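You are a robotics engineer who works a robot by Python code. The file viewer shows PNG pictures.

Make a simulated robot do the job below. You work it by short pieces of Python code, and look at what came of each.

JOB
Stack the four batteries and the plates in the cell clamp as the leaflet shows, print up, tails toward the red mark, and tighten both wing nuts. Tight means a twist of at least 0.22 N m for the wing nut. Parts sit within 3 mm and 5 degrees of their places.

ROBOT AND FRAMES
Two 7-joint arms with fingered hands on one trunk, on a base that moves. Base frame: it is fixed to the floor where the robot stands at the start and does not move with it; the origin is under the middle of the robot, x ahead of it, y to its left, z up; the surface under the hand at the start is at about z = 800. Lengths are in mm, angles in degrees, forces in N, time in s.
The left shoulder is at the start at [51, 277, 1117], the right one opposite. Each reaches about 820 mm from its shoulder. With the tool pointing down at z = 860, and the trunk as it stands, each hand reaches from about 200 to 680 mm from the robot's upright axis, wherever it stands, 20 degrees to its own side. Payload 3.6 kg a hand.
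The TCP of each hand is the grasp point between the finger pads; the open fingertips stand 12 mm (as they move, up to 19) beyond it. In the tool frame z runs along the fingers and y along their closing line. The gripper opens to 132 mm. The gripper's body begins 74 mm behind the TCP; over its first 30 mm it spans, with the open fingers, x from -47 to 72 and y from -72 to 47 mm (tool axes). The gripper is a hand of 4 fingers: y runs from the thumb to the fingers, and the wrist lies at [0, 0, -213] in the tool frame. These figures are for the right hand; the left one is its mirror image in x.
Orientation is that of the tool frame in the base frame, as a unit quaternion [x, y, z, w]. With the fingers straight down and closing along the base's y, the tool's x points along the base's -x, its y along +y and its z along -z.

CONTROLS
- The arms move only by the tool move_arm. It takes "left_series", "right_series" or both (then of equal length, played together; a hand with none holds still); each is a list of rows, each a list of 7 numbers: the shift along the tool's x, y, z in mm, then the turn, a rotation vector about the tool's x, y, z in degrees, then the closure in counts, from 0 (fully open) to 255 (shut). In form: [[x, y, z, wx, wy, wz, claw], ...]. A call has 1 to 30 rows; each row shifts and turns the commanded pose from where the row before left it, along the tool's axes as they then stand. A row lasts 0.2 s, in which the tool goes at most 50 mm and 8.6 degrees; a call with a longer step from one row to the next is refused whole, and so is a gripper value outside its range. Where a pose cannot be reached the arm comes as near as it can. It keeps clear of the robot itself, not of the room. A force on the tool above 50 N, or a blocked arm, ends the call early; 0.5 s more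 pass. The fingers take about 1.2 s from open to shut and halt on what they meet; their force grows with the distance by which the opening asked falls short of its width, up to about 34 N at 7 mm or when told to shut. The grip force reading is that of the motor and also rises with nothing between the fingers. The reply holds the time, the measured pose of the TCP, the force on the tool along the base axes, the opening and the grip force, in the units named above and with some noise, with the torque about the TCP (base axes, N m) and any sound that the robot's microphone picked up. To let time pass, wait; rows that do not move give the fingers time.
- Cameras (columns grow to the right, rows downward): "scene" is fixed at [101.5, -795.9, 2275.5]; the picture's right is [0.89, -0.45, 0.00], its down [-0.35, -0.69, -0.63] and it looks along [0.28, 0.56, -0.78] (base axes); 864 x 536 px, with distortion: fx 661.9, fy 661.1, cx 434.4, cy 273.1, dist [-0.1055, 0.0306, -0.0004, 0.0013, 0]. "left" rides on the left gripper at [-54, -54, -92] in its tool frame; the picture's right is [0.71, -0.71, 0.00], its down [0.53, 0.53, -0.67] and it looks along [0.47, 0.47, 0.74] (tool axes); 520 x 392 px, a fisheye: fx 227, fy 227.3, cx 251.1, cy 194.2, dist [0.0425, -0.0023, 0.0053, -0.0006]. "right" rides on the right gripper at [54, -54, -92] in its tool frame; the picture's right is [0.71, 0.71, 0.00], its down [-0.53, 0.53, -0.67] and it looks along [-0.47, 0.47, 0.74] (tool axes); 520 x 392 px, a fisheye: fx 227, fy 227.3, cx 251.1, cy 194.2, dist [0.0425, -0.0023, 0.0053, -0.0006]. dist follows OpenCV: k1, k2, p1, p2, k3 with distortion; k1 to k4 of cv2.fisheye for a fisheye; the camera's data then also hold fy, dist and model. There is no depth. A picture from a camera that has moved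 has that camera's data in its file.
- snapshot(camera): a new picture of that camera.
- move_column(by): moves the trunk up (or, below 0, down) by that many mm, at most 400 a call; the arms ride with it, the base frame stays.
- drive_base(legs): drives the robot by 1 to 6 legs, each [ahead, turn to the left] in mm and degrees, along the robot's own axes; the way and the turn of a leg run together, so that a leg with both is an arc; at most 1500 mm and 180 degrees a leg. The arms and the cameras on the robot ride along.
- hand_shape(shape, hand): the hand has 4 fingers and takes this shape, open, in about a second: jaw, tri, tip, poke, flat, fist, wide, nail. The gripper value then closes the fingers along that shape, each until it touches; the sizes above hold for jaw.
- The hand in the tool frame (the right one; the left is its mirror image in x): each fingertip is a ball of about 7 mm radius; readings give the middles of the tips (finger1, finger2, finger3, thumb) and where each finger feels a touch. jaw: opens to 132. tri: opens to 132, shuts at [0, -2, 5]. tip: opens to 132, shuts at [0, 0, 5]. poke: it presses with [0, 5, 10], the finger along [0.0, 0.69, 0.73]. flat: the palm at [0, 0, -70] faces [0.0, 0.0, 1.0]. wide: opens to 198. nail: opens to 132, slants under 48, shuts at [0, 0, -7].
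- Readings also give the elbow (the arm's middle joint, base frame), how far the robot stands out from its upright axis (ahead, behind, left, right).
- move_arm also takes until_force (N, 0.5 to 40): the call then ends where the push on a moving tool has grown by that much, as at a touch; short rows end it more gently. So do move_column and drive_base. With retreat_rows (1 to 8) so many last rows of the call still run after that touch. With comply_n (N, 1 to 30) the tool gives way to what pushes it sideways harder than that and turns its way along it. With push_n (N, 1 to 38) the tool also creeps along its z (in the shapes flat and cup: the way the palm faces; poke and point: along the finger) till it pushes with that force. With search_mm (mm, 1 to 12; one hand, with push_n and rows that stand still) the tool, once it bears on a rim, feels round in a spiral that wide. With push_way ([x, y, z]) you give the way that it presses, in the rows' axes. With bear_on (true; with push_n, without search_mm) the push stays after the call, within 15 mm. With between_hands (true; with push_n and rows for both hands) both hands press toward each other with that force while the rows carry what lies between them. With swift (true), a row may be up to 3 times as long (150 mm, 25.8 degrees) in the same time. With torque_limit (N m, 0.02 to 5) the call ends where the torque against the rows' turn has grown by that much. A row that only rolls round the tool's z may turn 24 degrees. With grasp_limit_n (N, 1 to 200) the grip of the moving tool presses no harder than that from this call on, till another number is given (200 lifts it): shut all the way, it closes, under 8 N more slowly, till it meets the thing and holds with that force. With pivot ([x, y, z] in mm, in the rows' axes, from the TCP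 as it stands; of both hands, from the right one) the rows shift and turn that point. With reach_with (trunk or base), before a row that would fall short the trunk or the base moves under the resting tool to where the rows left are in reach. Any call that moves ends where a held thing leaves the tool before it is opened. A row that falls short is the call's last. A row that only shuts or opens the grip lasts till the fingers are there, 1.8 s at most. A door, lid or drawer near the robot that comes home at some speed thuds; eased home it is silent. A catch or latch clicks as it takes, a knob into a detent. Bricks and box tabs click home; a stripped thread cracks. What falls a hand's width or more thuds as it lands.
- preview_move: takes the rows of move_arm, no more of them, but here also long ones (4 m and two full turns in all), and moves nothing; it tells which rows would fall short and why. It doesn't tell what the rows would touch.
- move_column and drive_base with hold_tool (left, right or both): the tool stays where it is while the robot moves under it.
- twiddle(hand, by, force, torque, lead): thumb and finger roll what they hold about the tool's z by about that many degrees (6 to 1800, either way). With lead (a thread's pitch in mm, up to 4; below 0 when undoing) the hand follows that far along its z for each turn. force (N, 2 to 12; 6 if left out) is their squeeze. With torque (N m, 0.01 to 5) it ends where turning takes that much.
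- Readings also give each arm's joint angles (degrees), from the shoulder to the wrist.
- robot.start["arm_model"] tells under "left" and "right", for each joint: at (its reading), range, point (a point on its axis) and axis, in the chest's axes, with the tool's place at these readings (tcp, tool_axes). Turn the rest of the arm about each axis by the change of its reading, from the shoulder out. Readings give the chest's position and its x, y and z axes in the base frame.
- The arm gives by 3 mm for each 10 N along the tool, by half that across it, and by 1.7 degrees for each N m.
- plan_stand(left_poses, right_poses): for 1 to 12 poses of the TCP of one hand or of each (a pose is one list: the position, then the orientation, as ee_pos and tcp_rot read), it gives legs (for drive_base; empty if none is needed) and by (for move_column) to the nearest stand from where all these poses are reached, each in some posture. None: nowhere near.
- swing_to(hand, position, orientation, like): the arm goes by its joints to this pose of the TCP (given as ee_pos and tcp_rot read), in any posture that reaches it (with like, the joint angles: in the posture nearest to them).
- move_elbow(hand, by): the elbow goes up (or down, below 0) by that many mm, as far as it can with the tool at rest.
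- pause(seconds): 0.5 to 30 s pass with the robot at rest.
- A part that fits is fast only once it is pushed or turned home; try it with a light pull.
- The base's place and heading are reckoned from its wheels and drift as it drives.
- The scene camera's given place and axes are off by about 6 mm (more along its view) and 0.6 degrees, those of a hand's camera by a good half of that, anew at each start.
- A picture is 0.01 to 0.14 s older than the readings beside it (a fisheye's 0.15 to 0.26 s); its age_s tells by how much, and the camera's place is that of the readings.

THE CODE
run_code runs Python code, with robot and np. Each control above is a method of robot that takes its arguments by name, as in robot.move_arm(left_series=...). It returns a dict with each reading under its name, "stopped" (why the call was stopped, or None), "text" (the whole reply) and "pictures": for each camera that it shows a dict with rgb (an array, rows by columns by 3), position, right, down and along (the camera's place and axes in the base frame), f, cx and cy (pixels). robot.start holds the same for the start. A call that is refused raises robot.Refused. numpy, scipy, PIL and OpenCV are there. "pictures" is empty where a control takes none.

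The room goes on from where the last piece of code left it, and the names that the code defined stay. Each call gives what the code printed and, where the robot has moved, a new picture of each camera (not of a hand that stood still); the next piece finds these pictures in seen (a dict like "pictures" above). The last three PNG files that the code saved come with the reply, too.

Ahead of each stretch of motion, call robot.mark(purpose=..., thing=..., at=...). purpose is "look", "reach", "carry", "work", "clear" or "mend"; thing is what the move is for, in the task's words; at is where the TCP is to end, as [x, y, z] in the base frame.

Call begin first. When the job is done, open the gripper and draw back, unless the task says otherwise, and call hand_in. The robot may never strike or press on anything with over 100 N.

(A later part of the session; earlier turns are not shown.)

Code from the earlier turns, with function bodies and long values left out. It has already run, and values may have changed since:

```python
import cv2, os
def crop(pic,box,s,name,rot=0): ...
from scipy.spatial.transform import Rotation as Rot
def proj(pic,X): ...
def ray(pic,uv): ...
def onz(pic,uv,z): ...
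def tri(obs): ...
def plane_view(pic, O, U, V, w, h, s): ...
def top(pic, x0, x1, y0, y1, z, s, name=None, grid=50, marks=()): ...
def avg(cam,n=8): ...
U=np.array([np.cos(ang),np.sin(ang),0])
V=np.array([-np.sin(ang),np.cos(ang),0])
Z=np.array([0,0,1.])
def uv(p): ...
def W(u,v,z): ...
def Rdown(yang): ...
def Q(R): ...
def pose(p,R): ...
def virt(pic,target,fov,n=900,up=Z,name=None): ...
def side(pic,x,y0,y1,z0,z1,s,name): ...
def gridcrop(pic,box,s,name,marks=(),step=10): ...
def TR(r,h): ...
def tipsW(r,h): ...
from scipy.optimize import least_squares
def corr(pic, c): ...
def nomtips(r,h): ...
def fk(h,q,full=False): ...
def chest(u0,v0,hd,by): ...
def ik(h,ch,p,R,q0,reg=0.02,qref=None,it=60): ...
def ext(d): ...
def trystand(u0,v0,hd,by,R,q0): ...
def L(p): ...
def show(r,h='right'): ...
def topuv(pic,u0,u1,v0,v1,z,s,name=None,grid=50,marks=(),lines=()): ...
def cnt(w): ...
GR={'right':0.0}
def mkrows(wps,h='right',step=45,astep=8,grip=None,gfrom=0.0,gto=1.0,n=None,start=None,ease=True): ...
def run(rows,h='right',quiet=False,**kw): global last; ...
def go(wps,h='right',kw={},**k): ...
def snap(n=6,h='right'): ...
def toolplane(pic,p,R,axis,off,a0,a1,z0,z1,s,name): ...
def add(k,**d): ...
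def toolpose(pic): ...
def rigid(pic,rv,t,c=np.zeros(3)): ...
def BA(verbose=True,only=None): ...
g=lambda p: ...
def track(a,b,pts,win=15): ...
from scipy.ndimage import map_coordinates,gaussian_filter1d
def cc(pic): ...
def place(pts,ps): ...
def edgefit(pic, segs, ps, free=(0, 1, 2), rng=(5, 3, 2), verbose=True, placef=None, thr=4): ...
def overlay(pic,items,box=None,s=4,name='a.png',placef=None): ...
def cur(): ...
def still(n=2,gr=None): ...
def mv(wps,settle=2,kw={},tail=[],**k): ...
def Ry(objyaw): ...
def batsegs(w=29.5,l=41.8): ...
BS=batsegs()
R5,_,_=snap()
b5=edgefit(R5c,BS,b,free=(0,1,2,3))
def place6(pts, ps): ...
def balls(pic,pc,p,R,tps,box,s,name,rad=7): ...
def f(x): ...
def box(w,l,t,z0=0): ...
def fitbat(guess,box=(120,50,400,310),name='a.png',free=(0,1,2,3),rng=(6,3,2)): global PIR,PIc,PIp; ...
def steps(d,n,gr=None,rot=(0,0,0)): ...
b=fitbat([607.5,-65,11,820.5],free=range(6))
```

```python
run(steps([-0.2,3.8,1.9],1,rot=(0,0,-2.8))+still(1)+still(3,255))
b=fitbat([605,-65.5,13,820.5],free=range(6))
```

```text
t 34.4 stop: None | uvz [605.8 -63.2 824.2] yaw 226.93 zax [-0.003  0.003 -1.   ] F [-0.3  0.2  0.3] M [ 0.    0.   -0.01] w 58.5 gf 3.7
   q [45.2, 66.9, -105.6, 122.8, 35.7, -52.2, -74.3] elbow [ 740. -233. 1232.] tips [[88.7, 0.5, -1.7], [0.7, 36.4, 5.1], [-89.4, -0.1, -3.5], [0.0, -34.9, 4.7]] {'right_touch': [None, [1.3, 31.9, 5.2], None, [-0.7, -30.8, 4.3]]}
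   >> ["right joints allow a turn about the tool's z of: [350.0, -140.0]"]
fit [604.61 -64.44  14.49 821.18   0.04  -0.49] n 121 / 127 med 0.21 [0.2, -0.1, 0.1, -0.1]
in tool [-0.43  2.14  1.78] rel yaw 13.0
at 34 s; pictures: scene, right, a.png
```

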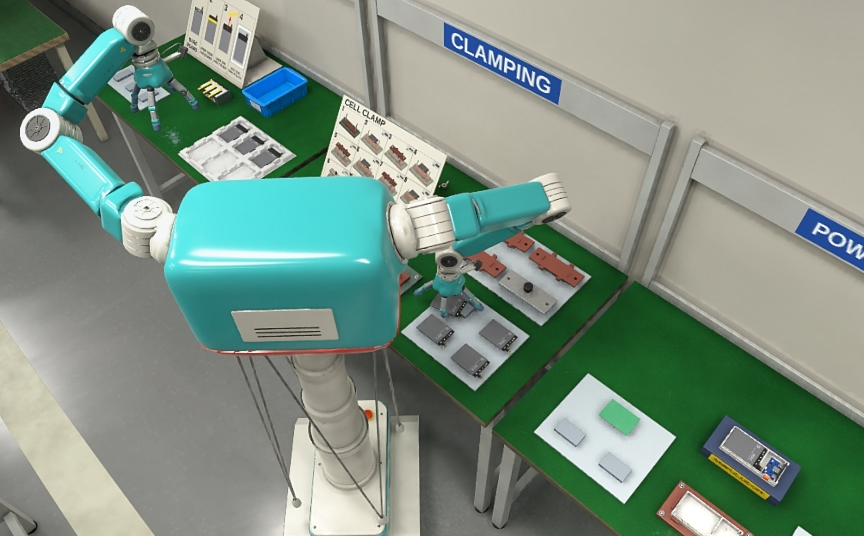

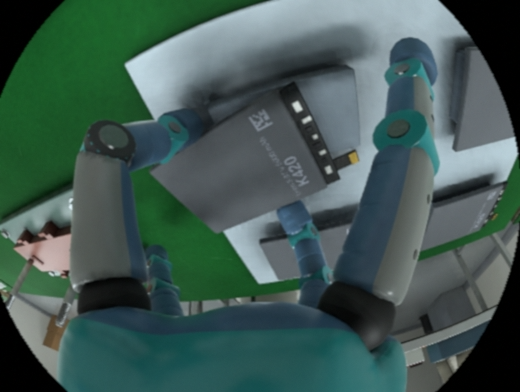

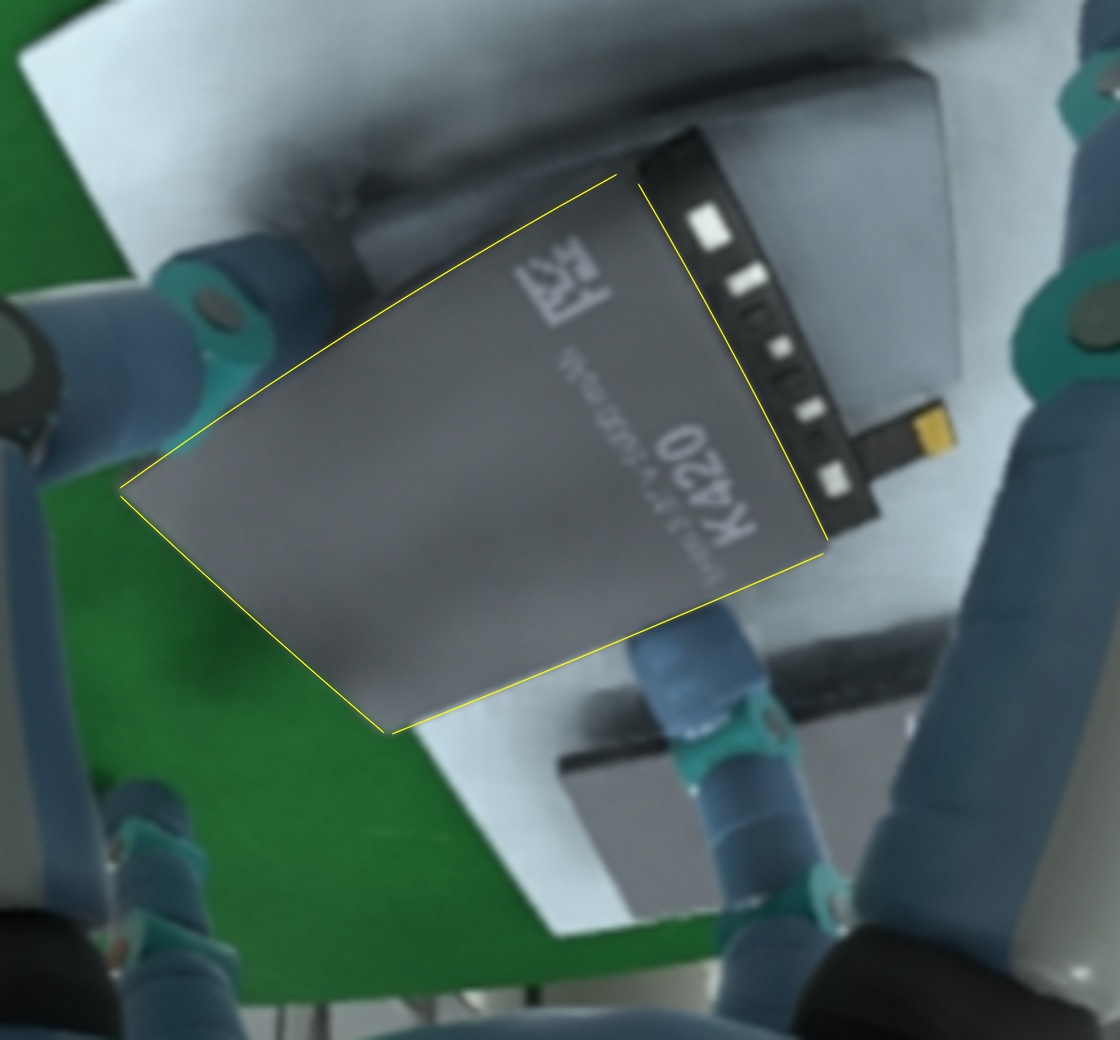

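```python
robot.mark(purpose='carry',thing='first battery',at=L(W(571,156,830)))
b0_=b.copy()
run(steps([0,0,-4],1)+steps([0,0,-16],2)+still(2))
b=fitbat([b[0],b[1],b[2],b[3]+20],free=range(6))
```

```text
t 35.6 stop: None | uvz [606.1 -65.3 843.5] yaw 226.93 zax [-0.003  0.003 -1.   ] F [-0.4 -0.4 -0.8] M [-0.01  0.03  0.02] w 58.2 gf 4.1
   q [46.8, 69.3, -105.4, 126.6, 36.8, -53.7, -74.5] elbow [ 744. -237. 1245.] tips [[83.4, 0.2, 0.5], [0.7, 36.4, 5.1], [-83.1, 0.0, 1.0], [0.0, -34.9, 4.7]] {'right_touch': [None, [0.4, 31.6, 4.8], None, [-1.1, -30.3, 5.3]]}
   >> ["right joints allow a turn about the tool's z of: [350.0, -130.0]"]
fit [606.03 -66.19  15.09 841.09  -1.11   0.81] n 116 / 127 med 0.11 [-0.0, 0.0, -0.0, 0.0]
in tool [0.01 0.54 1.14] rel yaw 12.49
at 36 s; pictures: scene, right, a.png
```

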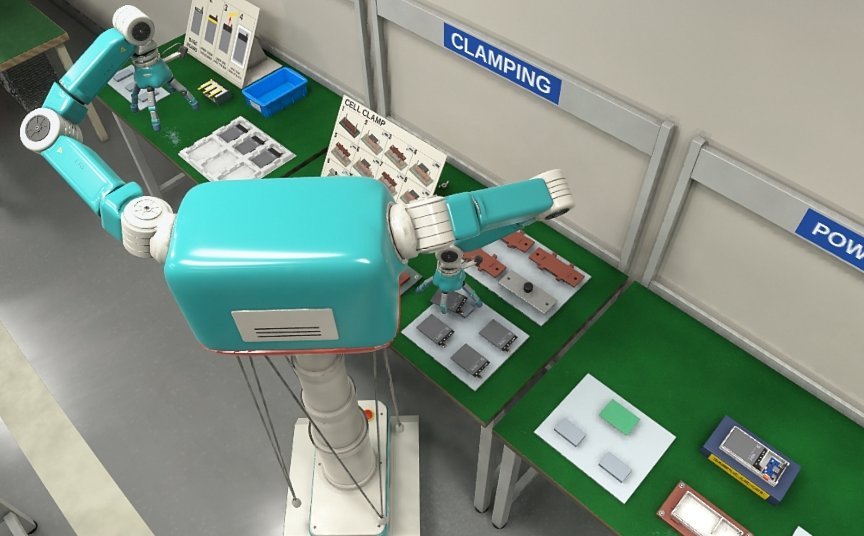

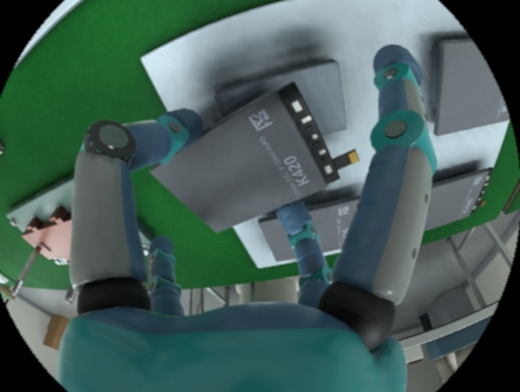

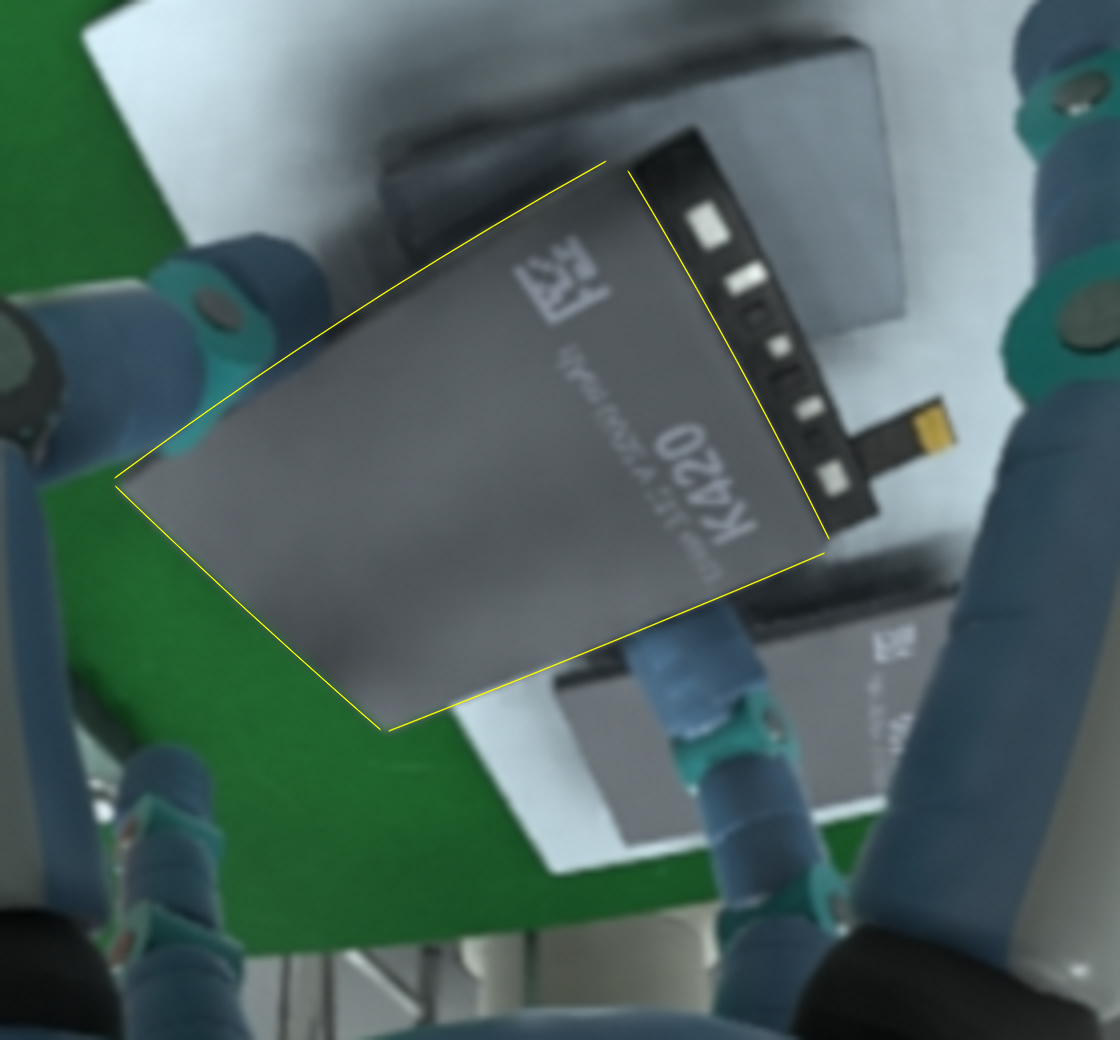

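```python
Rt=Rdown(199.4+0.35+13)
tgt=W(571,156,906)-Rt@np.array([-.3,1.8,0])
mv([(W(600,-20,900),None),(W(580,80,916),Rt),(tgt,Rt)],step=40)
Rc1,_,_=snap(6);Rc1c=cc(Rc1);pc1,Rc1r=toolpose(Rc1)
def rect(w,l,z,m=1): return [((w,-l+m,z),(w,l-m,z)),((-w,-l+m,z),(-w,l-m,z)),((-w+m,l,z),(w-m,l,z)),((-w+m,-l,z),(w-m,-l,z))]
CLM=rect(55.2,100.3,-12)+rect(24.7,80.1,0)+[((0,s*66.5,0),(0,s*66.5,68)) for s in (1,-1)]
overlay(Rc1c,[(CLM,(571,156,.35,822.5))],(60,0,460,320),3.4,'a.png')
```

```text
t 37.7 stop: None | uvz [572.  157.3 908.1] yaw 212.93 zax [ 0.001 -0.004 -1.   ] F [-0.1  0.  -0.6] M [0.03 0.02 0.01] w 57.9 gf 4.2
   q [64.0, 40.1, -91.2, 109.4, 64.6, -70.6, -61.2] elbow [ 734.  -53. 1231.] tips [[83.4, 0.2, 0.5], [0.7, 36.4, 5.1], [-83.1, 0.0, 1.0], [0.0, -34.9, 4.7]] {'right_touch': [None, [0.6, 30.6, 5.6], None, [-0.9, -30.8, 5.2]]}
   >> ["right joints allow a turn about the tool's z of: [280.0, -120.0]"]
   cam-derived [570.7 157.  907.1] 212.94
at 38 s; pictures: scene, right, a.png
```

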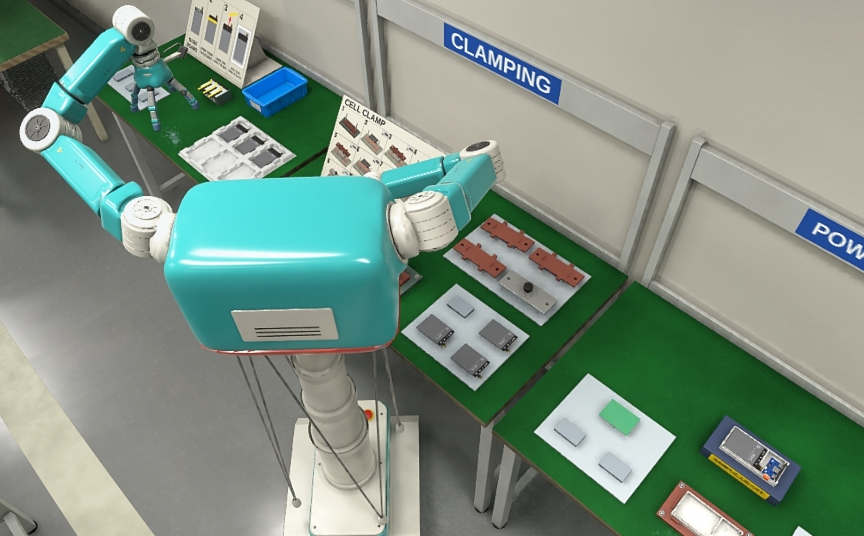

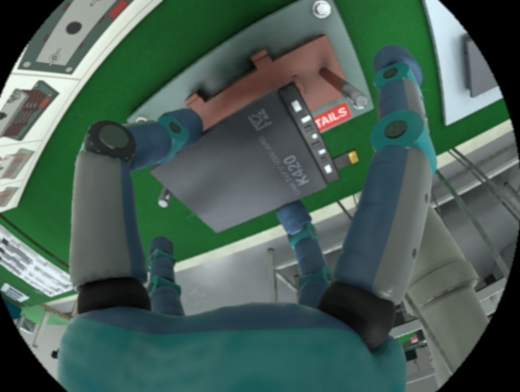

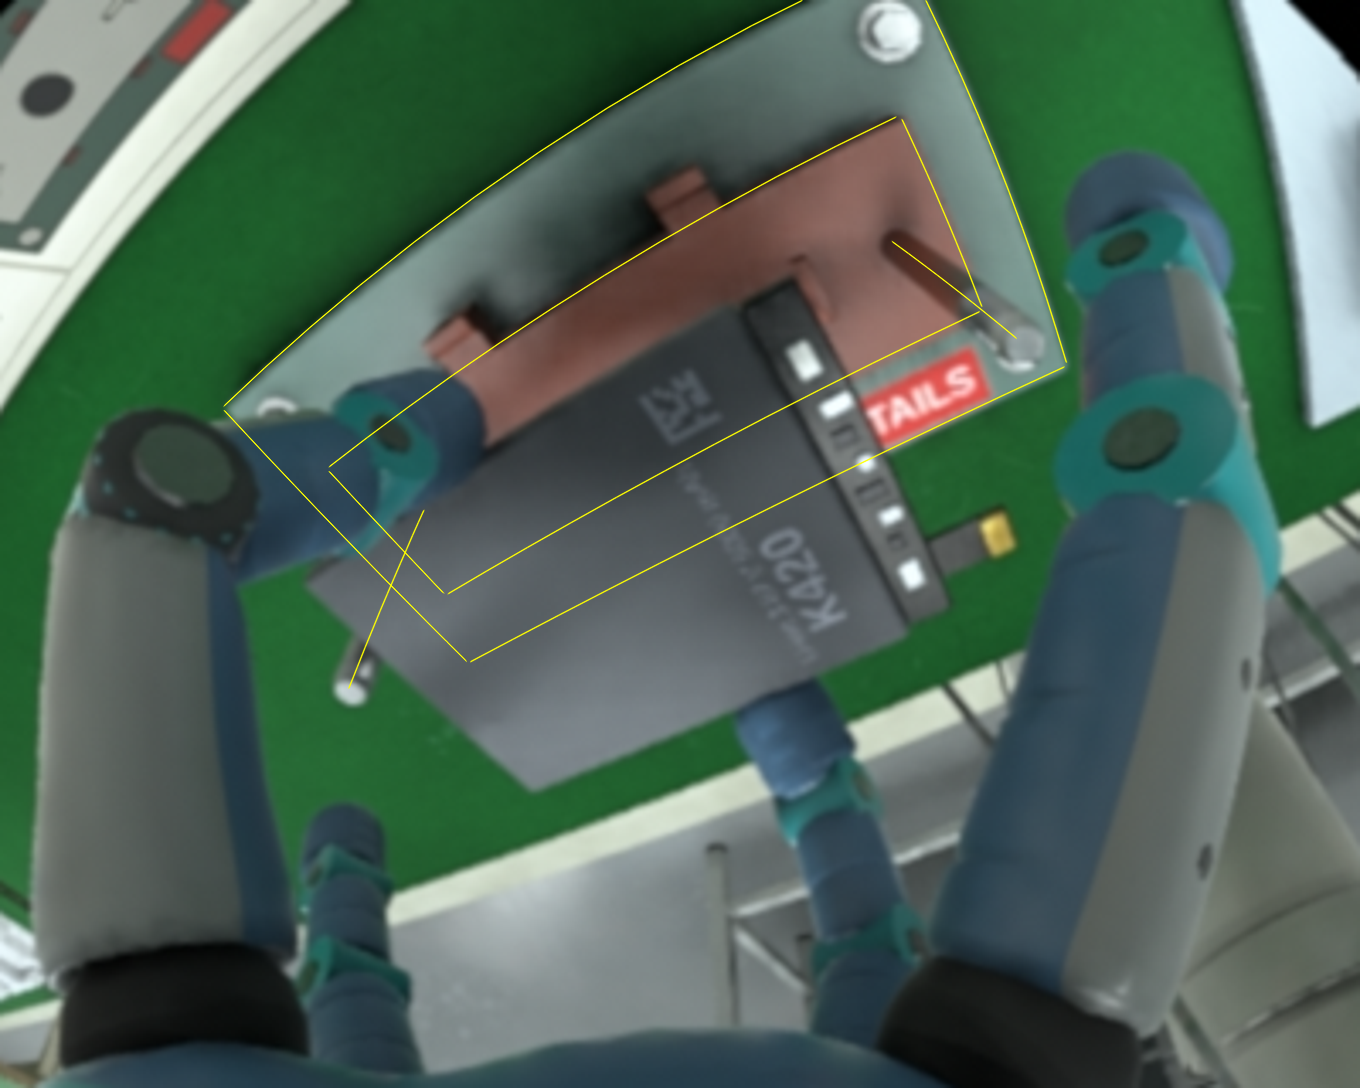

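```python
from scipy.ndimage import gaussian_filter
SC=5
def objview(pic,ps,w=35,l0=-60,l1=46,s=SC):
    a,b_=np.meshgrid(np.arange(-w,w,1/s),np.arange(l0,l1,1/s))
    x=proj(pic,place6(np.c_[a.ravel(),b_.ravel(),0*a.ravel()],ps)).reshape(a.shape+(2,)).astype(np.float32)
    return cv2.remap(np.ascontiguousarray(pic['rgb']),x[...,0],x[...,1],cv2.INTER_CUBIC)
def hp(im): 
    a=np.log(im.astype(np.float32).mean(2)+10);return (gaussian_filter(a,1.5)-gaussian_filter(a,9)).astype(np.float32)
R5n=cc(R5);b5n=edgefit(R5n,BS,np.r_[b5[:3],b5[3]+4,0,0],free=(0,1,2,3),placef=place6,rng=(2,2))
TPL=hp(objview(R5n,b5n))
PATCH=[(22,-20.8,5.5,5.5),(-14,-22,10,5),(-18,-16.5,9,2.5),(6,-16.5,10,2.5)]
BS3=[BS[1],BS[2],BS[3]]
def batpose(pic,g6,free=range(6),name=None,box=(120,50,400,310),patches=True):
    ps=np.r_[g6,np.zeros(6-len(g6))].astype(float);free=list(free)
    ps=edgefit(pic,BS3,ps,free=(0,1,2),placef=place6,rng=(5,3),verbose=False)
    for it in range(3):
        im=hp(objview(pic,ps));Mp=[];Op=[];sc=[]
        for (a,b_,ha,hb) in PATCH:
            c=int((a+35)*SC);r_=int((b_+60)*SC);ha=int(ha*SC);hb=int(hb*SC);m=14
            t=TPL[r_-hb:r_+hb,c-ha:c+ha];res=cv2.matchTemplate(im[r_-hb-m:r_+hb+m,c-ha-m:c+ha+m],t,cv2.TM_CCOEFF_NORMED)
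            res=cv2.resize(res,None,fx=5,fy=5,interpolation=cv2.INTER_CUBIC);j,i=np.unravel_index(res.argmax(),res.shape);sc.append(round(float(res.max()),2))
            if res.max()>.6:
                Mp.append([a,b_,0]);Op.append(proj(pic,place6([a+((i-2)/5-m)/SC,b_+((j-2)/5-m)/SC,0],ps))[0])
        Pm,tg,nn=edgepts(pic,BS3,ps,2.5)
        def res_(d):
            q=ps.copy();q[free]+=d;e=((proj(pic,place6(Pm,q))-tg)*nn).sum(1)
            return np.r_[e,np.repeat((proj(pic,place6(np.array(Mp),q))-np.array(Op)).ravel(),8) if Mp else []]
        sol=least_squares(res_,np.zeros(len(free)),loss='cauchy',f_scale=.5);ps[free]+=sol.x
    print('bat',ps.round(2),'med',np.median(abs(sol.fun)).round(2),sc)
    if name: overlay(pic,[(BS,ps)],box,4,name,placef=place6)
    return ps
def edgepts(pic,segs,ps,R_,thr=4):
    img=pic['rgb'].astype(float);Pm=[];Dm=[]
    for k,(a,b) in enumerate(segs):
        a=np.array(a,float);b=np.array(b,float);n=max(2,int(np.linalg.norm(b-a)/2))
        for t in (np.arange(n)+.5)/n: Pm.append(a+(b-a)*t);Dm.append((b-a)/np.linalg.norm(b-a))
    Pm=np.array(Pm);Dm=np.array(Dm)
    x=proj(pic,place6(Pm,ps));t=proj(pic,place6(Pm+.5*Dm,ps))-x;t/=np.linalg.norm(t,axis=1,keepdims=True);nn=np.c_[-t[:,1],t[:,0]]
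    s=np.arange(-R_-1,R_+1.01,.1);xy=x[:,None]+nn[:,None]*s[None,:,None]
    prof=np.stack([map_coordinates(img[...,c],[xy[...,1],xy[...,0]],order=3,mode='nearest') for c in range(3)],-1)
    gr=np.linalg.norm(gaussian_filter1d(prof,5,axis=1,order=1,mode='nearest'),axis=-1)[:,10:-10]*10
    i=gr.argmax(1);ok=(i>0)&(i<gr.shape[1]-1)&(gr.max(1)>thr)
    return Pm[ok],(x+nn*s[10:-10][i][:,None])[ok],nn[ok]
def intool(ps,p,R):
    Rw=np.c_[U,V,Z]@Rot.from_euler('xyz',[ps[4],ps[5],ps[2]],degrees=True).as_matrix()
    return R.T@(W(ps[0],ps[1],ps[3])-p),R.T@Rw
def fromtool(rel,p,R):
    c=uv(p+R@rel[0]);e=Rot.from_matrix(np.c_[U,V,Z].T@R@rel[1]).as_euler('xyz',degrees=True);return np.array([c[0],c[1],e[2],c[2],e[0],e[1]])
bb=batpose(PIc,b);rel=intool(bb,PIp,PIR);print(rel[0])
bb=batpose(Rc1c,fromtool(rel,pc1,Rc1r),name='a.png');rel=intool(bb,pc1,Rc1r);print(rel[0])
CV=[((55.2,-90,-12),(55.2,95,-12)),((-50,-100.3,-12),(45,-100.3,-12)),((-55.2,-98,-12),(-55.2,-45,-12)),((-15,-80.1,0),(23,-80.1,0)),((24.7,-78,0),(24.7,-42,0)),((24.7,-20,0),(24.7,20,0)),((-24.7,-70,0),(-24.7,-42,0))]
cl=edgefit(Rc1c,CV,(571,156,.35,822.5,0,0),free=(0,1,2,3),placef=place6,rng=(3,2,2))
topuv(Rc1c,510,640,50,230,cl[3],7,'b.png',grid=10,marks=[cl[:2]]);
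```

```text
fit [623.74 -91.38   0.61 820.27   0.     0.  ] n 126 / 127 med 0.19 [-0.3, 0.1, -0.1, 0.1]
bat [604.51 -66.6   14.29 840.1    0.13  -0.32] med 0.12 [0.99, 0.98, 0.84, 0.93]
[-0.33568283  2.07086827  2.12977679]
bat [568.82 156.67   0.41 905.13  -0.64  -0.61] med 0.1 [0.99, 0.98, 0.89, 0.95]
[-0.13906057  1.86362108  1.94012847]
fit [570.11 155.87   0.31 822.96   0.     0.  ] n 224 / 236 med 0.1 [-0.0, 0.1, 0.0, -1.3, 0.0, -0.2, 1.0]
at 38 s; pictures: a.png, b.png
```

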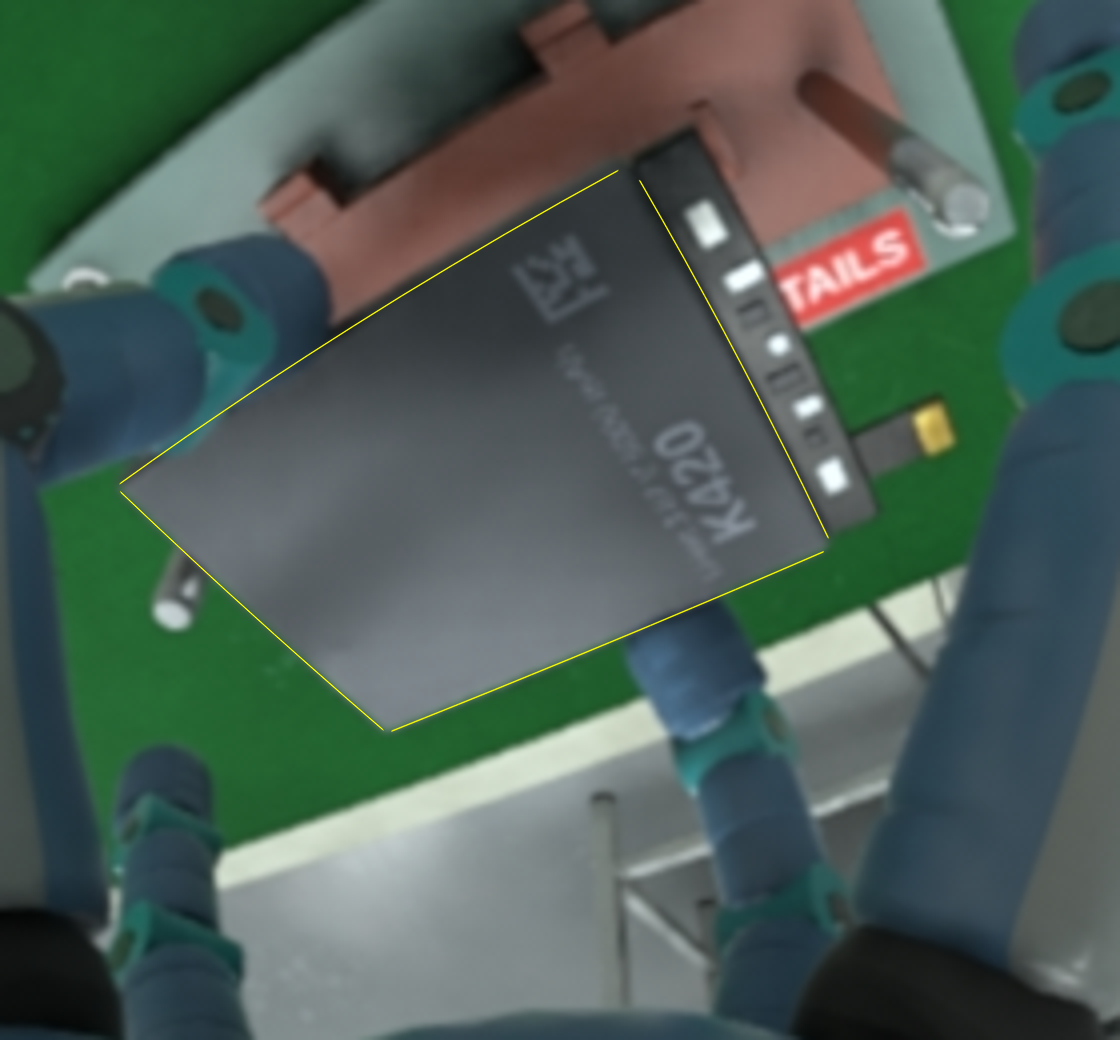

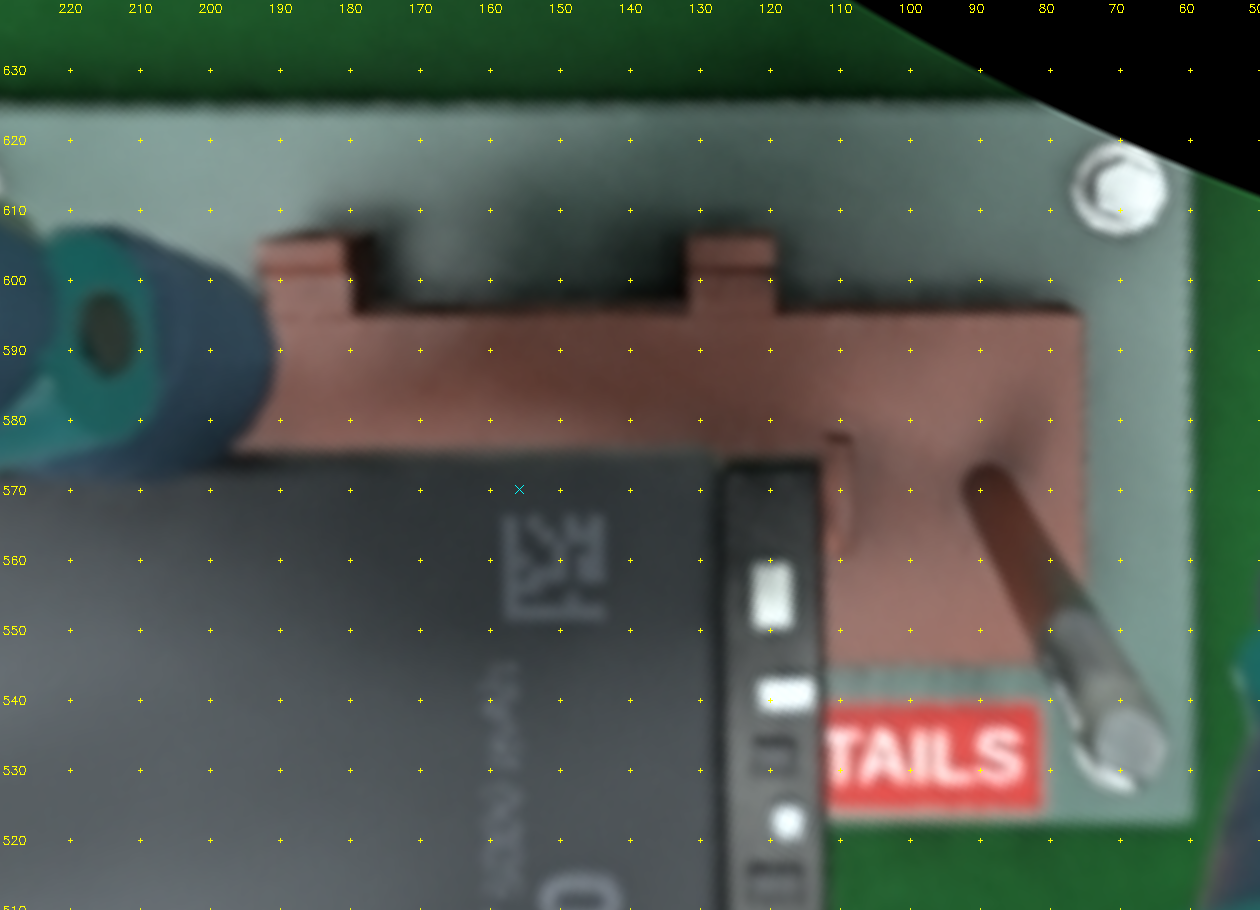

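```python
def wsteps(duvz,n,dyaw=0,gr=None,R=None):
    R=cur()[1] if R is None else R
    return steps(R.T@W(*duvz),n,gr,rot=(0,0,-dyaw))
d=np.array([cl[0]+.1-bb[0],cl[1]-.1-bb[1]])
run(wsteps([d[0],d[1],-10],1,cl[2]-bb[2])+wsteps([0,0,-48],3)+wsteps([0,0,-9],1)+still(2))
Rc2,_,_=snap(6);Rc2c=cc(Rc2);pc2,Rc2r=toolpose(Rc2)
bb=batpose(Rc2c,fromtool(rel,pc2,Rc2r));rel=intool(bb,pc2,Rc2r);print(rel[0])
CV=[((55.2,-50,-12),(55.2,20,-12)),((-25,-100.3,-12),(10,-100.3,-12)),((-10,-80.4,0),(23,-80.4,0)),((25.1,-78,0),(25.1,-42,0)),((-25.1,-78,0),(-25.1,-60,0))]
overlay(Rc2c,[(CV,cl),(BS,bb)],(60,0,460,320),3.4,'a.png',place6)
topuv(Rc2c,510,640,50,230,cl[3],7,'b.png',grid=10,marks=[cl[:2]]);
```

```text
t 39.2 stop: None | uvz [574.4 156.4 838.3] yaw 213.03 zax [ 0.001 -0.004 -1.   ] F [-1.1  0.4 -0.6] M [ 0.01 -0.03  0.  ] w 57.9 gf 4.2
   q [58.0, 35.5, -94.3, 98.9, 59.2, -64.6, -64.5] elbow [ 713.  -56. 1195.] tips [[83.4, 0.2, 0.5], [0.7, 36.4, 5.1], [-83.1, 0.0, 1.0], [0.0, -34.9, 4.7]] {'right_touch': [None, [1.3, 30.6, 5.2], None, [-1.7, -30.8, 5.1]]}
   >> ["right joints allow a turn about the tool's z of: [300.0, -140.0]"]
bat [571.22 155.88   2.43 835.3   -0.03   1.65] med 0.3 [0.98, 0.95, 0.89, 0.92]
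[-0.03151709  3.06115981  2.2744298 ]
at 39 s; pictures: scene, right, a.png, b.png
```

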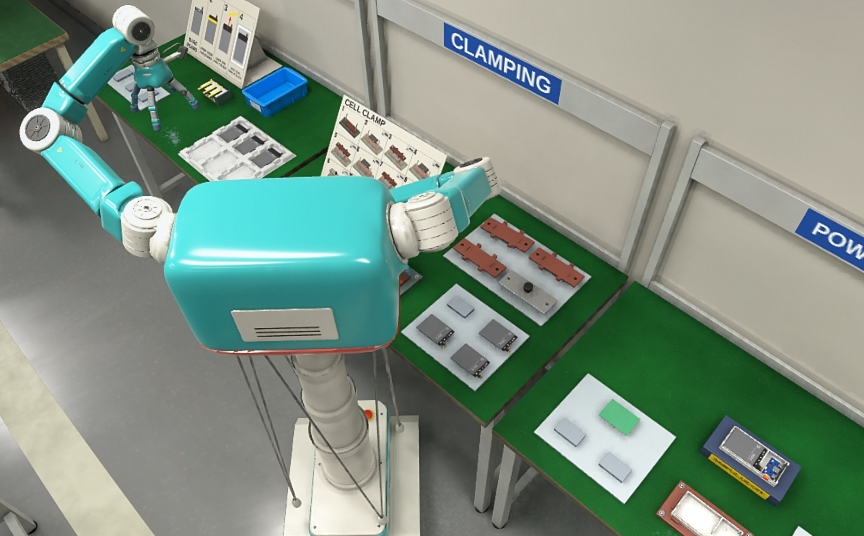

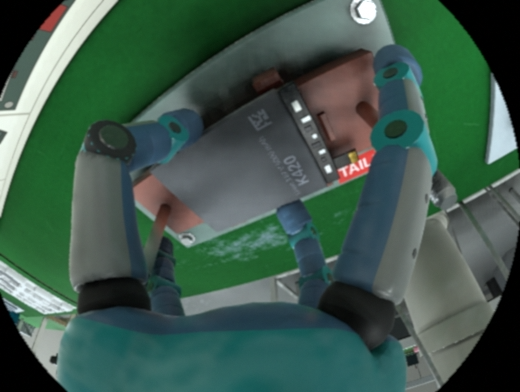

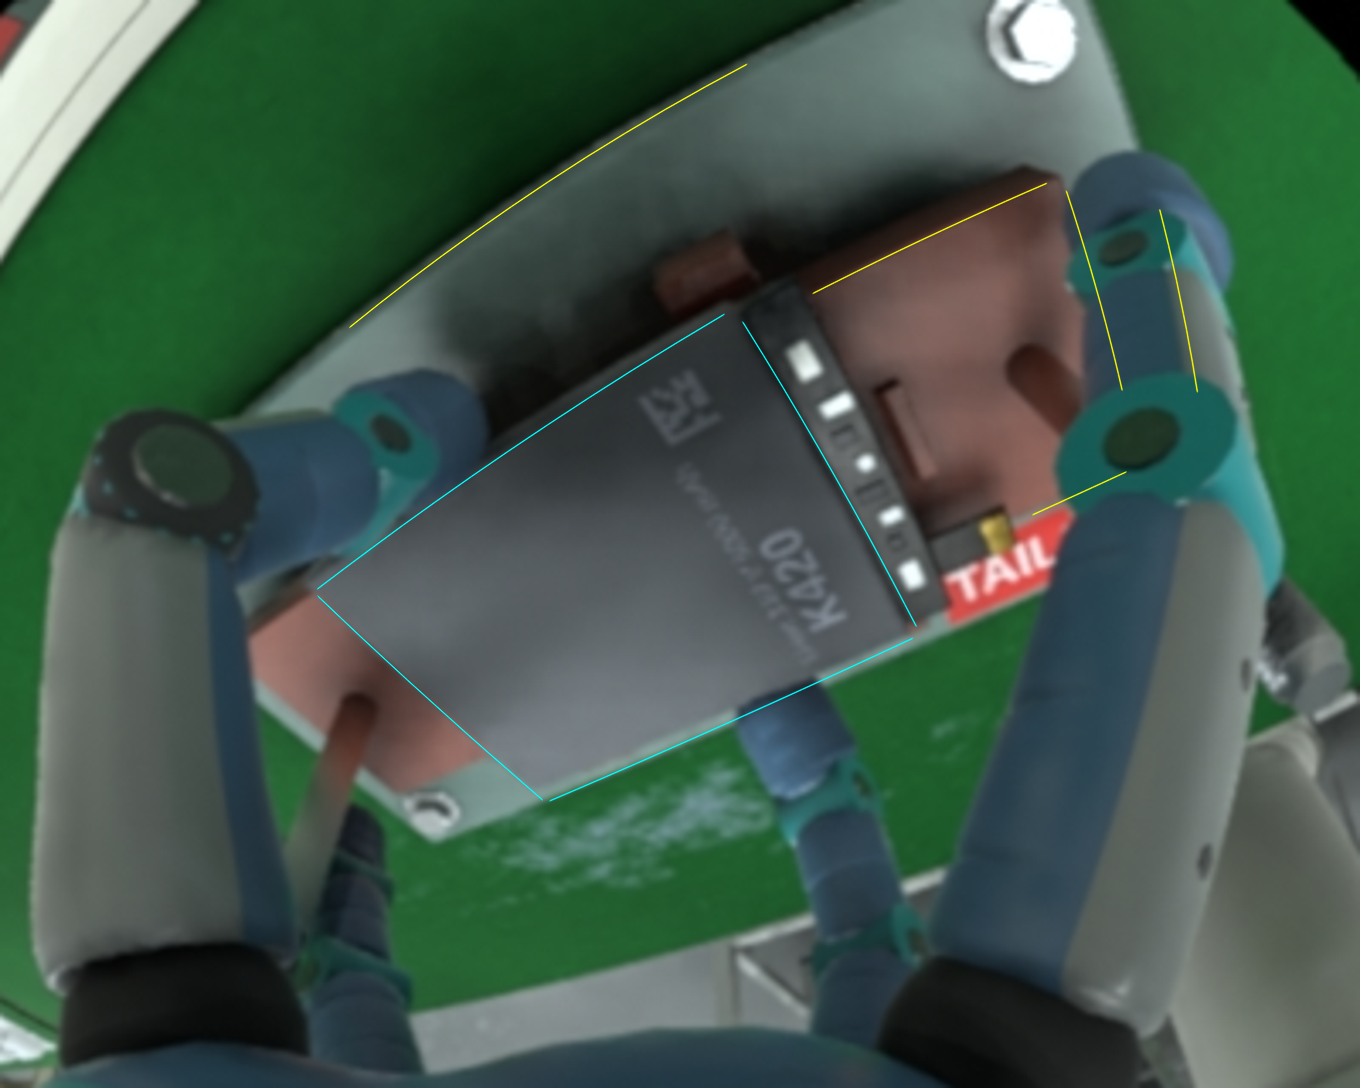

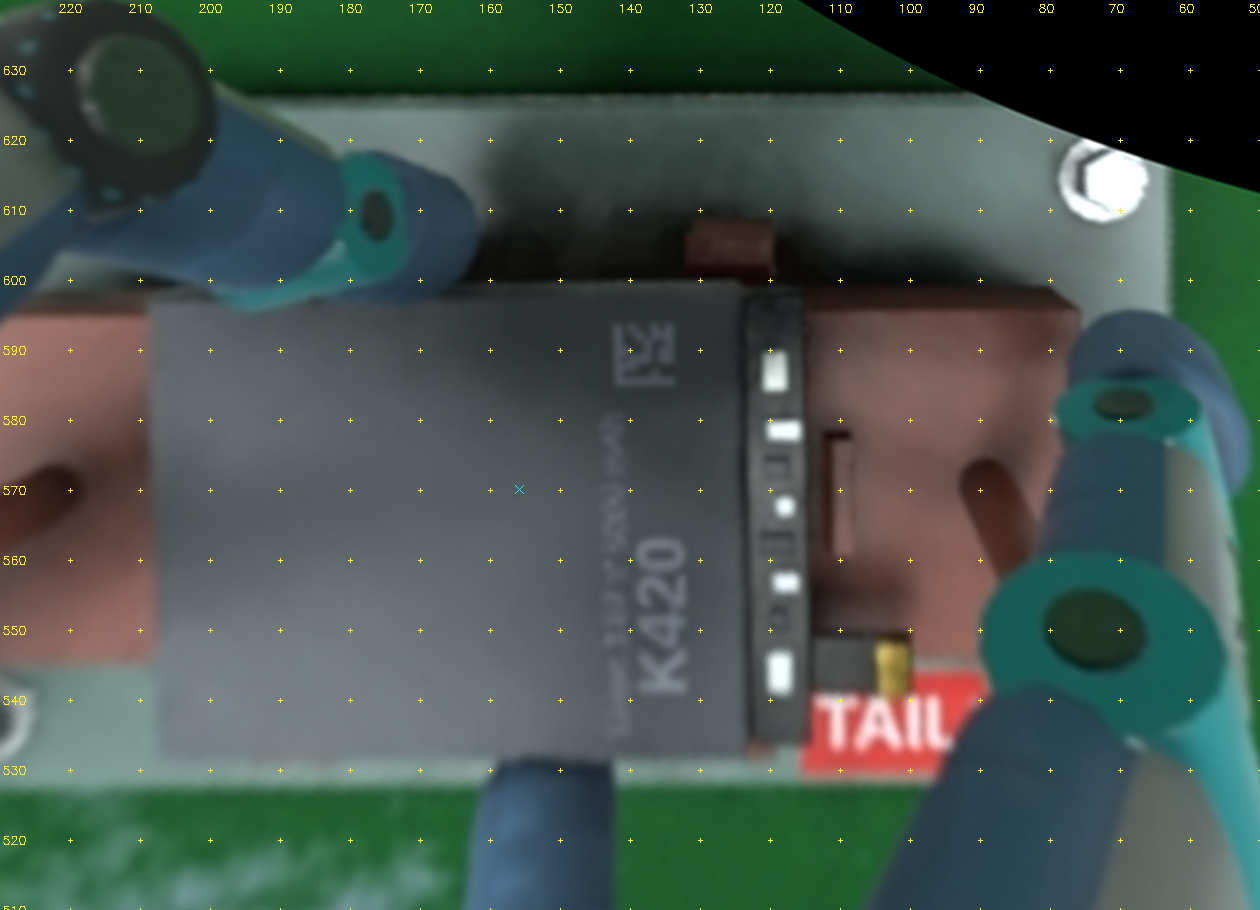

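```python
rel=intool(batpose(Rc1c,fromtool(rel,pc1,Rc1r)),pc1,Rc1r)
def moved(a,b,pts): return (track(a,b,pts,21)-np.array(pts)).round(1).tolist()
print(moved(Rc1,Rc2,[(260,120),(296,155),(296,105)]))
bb=fromtool(rel,pc2,Rc2r);print(bb.round(2))
d=np.array([570.5-bb[0],155.6-bb[1]]);print(d)
run(wsteps([d[0],d[1],-2],1,0.35-bb[2])+wsteps([0,0,-9],6),until_force=2.0)
last=robot.pause(seconds=0.5);show(last)
Rc3,_,_=snap(6);Rc3c=cc(Rc3);pc3,Rc3r=toolpose(Rc3);print(moved(Rc1,Rc3,[(260,120),(296,155),(296,105)]),fromtool(rel,pc3,Rc3r).round(2))
topuv(Rc3c,510,640,50,230,826,7,'b.png',grid=10,marks=[cl[:2]]);
```

```text
bat [568.86 156.64   0.44 905.18  -0.67  -0.64] med 0.11 [0.99, 0.98, 0.89, 0.95]
[[-26.5, 2.7], [-0.2, 0.3], [0.3, 0.2]]
[572.4  156.24   0.61 835.68  -0.53  -0.63]
[-1.89503813 -0.64088574]
t 40.8 stop: stopped in row 6 (right hand): the force on the tool changed by as much as was asked; the commanded pose now lies on the row's line, as far along as the tool got | uvz [570.4 156.4 833.2] yaw 212.51 zax [ 0.001 -0.007 -1.   ] F [ 0.2 -0.4 -0.7] M [ 0.02  0.03 -0.01] w 57.6 gf 3.5
   q [57.4, 34.9, -94.4, 98.3, 58.7, -64.4, -63.9] elbow [ 711.  -55. 1185.] tips [[83.4, 0.2, 0.5], [0.7, 36.4, 5.1], [-83.1, 0.0, 1.0], [0.1, -35.7, 5.2]] {'right_touch': [None, [0.5, 31.9, 4.6], None, [-1.0, -30.2, 5.1]]}
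   >> ["right joints allow a turn about the tool's z of: [300.0, -140.0]", "stopped in row 6 (right hand): the force on the tool changed by as much as was asked; the commanded pose now lies on the row's line, as far along as the tool got"]
t 41.3 stop: None | uvz [570.5 156.5 833.2] yaw 212.51 zax [ 0.003 -0.006 -1.   ] F [1.  0.2 0.2] M [0.   0.01 0.01] w 57.6 gf 4.8
   q [57.4, 34.9, -94.4, 98.3, 58.7, -64.4, -63.9] elbow [ 711.  -55. 1185.] tips [[83.4, 0.2, 0.5], [0.7, 36.4, 5.1], [-83.1, 0.0, 1.0], [0.1, -35.7, 5.2]] {'right_touch': [None, [0.8, 30.7, 5.2], None, [-1.5, -31.3, 5.3]]}
[[-1.5, -1.9], [-0.9, -1.2], [7.3, 9.3]] [569.45 154.81   0.02 830.85  -0.62  -0.69]
at 41 s; pictures: scene, right, b.png
```

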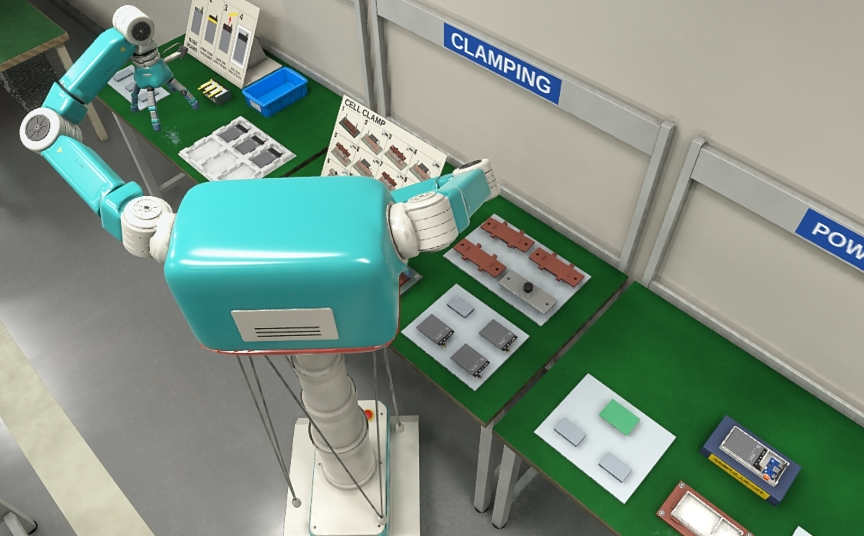

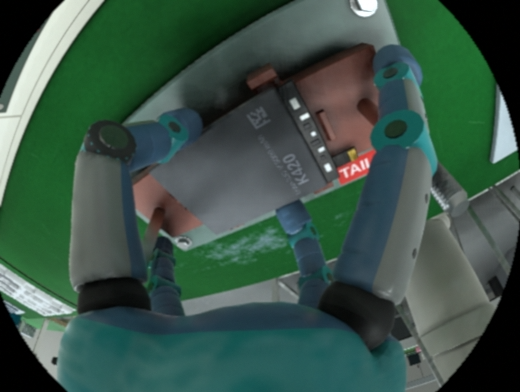

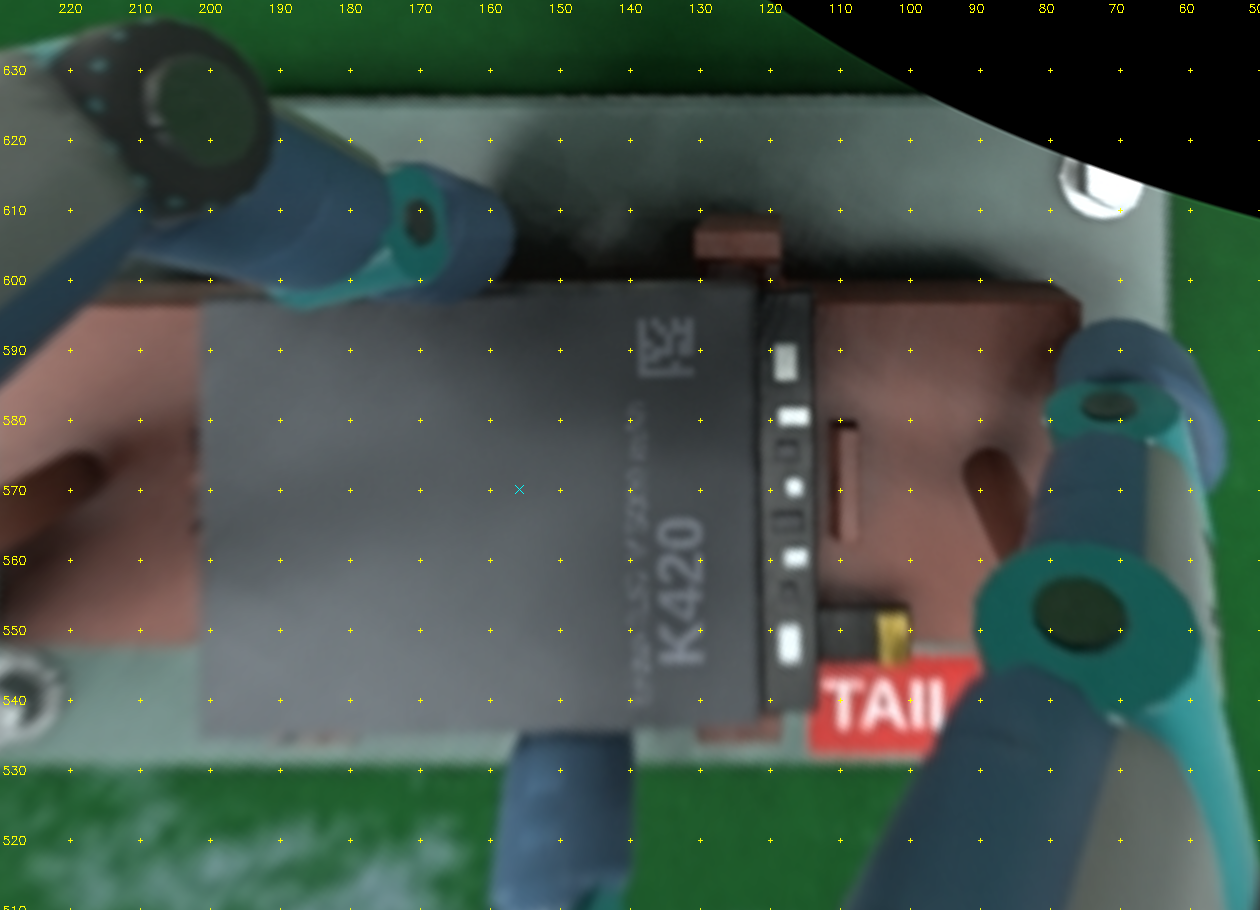

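```python
def batpose(pic,g6,free=range(6),name=None,box=(120,50,400,310),coarse=False):
    ps=np.r_[g6,np.zeros(6-len(g6))].astype(float);free=list(free)
    if coarse: ps=edgefit(pic,BS3,ps,free=(0,1,2),placef=place6,rng=(5,3),verbose=False)
    for it in range(4):
        im=hp(objview(pic,ps));Mp=[];Op=[];sc=[]
        for (a,b_,ha,hb) in PATCH:
            c=int((a+35)*SC);r_=int((b_+60)*SC);ha=int(ha*SC);hb=int(hb*SC);m=14
            t=TPL[r_-hb:r_+hb,c-ha:c+ha];res=cv2.matchTemplate(im[r_-hb-m:r_+hb+m,c-ha-m:c+ha+m],t,cv2.TM_CCOEFF_NORMED)
            res=cv2.resize(res,None,fx=5,fy=5,interpolation=cv2.INTER_CUBIC);j,i=np.unravel_index(res.argmax(),res.shape);sc.append(round(float(res.max()),2))
            if res.max()>.6:
                Mp.append([a,b_,0]);Op.append(proj(pic,place6([a+((i-2)/5-m)/SC,b_+((j-2)/5-m)/SC,0],ps))[0])
        if it==0 and len(Mp)>1:
            ps[:2]+=least_squares(lambda d:(proj(pic,place6(np.array(Mp),ps+np.r_[d,0,0,0,0]))-np.array(Op)).ravel(),[0,0]).x;continue
        Pm,tg,nn=edgepts(pic,BS3,ps,1.6)
        def res_(d):
            q=ps.copy();q[free]+=d;e=((proj(pic,place6(Pm,q))-tg)*nn).sum(1)
            return np.r_[e,np.repeat((proj(pic,place6(np.array(Mp),q))-np.array(Op)).ravel(),8) if Mp else []]
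        sol=least_squares(res_,np.zeros(len(free)),loss='cauchy',f_scale=.5);ps[free]+=sol.x
    print('bat',ps.round(2),'med',np.median(abs(sol.fun)).round(2),sc,len(Pm))
    if name: overlay(pic,[(BS,ps)],box,4,name,placef=place6)
    return ps
b2_=batpose(Rc2c,fromtool(rel,pc2,Rc2r));print(intool(b2_,pc2,Rc2r)[0])
bb=batpose(Rc3c,fromtool(rel,pc3,Rc3r));print(intool(bb,pc3,Rc3r)[0],uv(pc3))
gridcrop(Rc3,(230,50,390,220),7,'a.png')
virt(Rc3c,W(540,150,826),45,900,up=U,name='b.png');
```

```text
bat [572.26 156.35   0.6  835.35  -0.84  -0.7 ] med 0.13 [0.99, 0.98, 0.91, 0.94] 89
[-0.24732235  1.93375059  2.22104736]
bat [570.09 154.77   0.58 831.27   0.64   0.66] med 0.12 [0.99, 0.98, 0.86, 0.91] 85
[0.08070979 1.21450686 1.46591857] [571.25264317 155.13276106 832.73955958]
at 41 s; pictures: a.png, b.png
```

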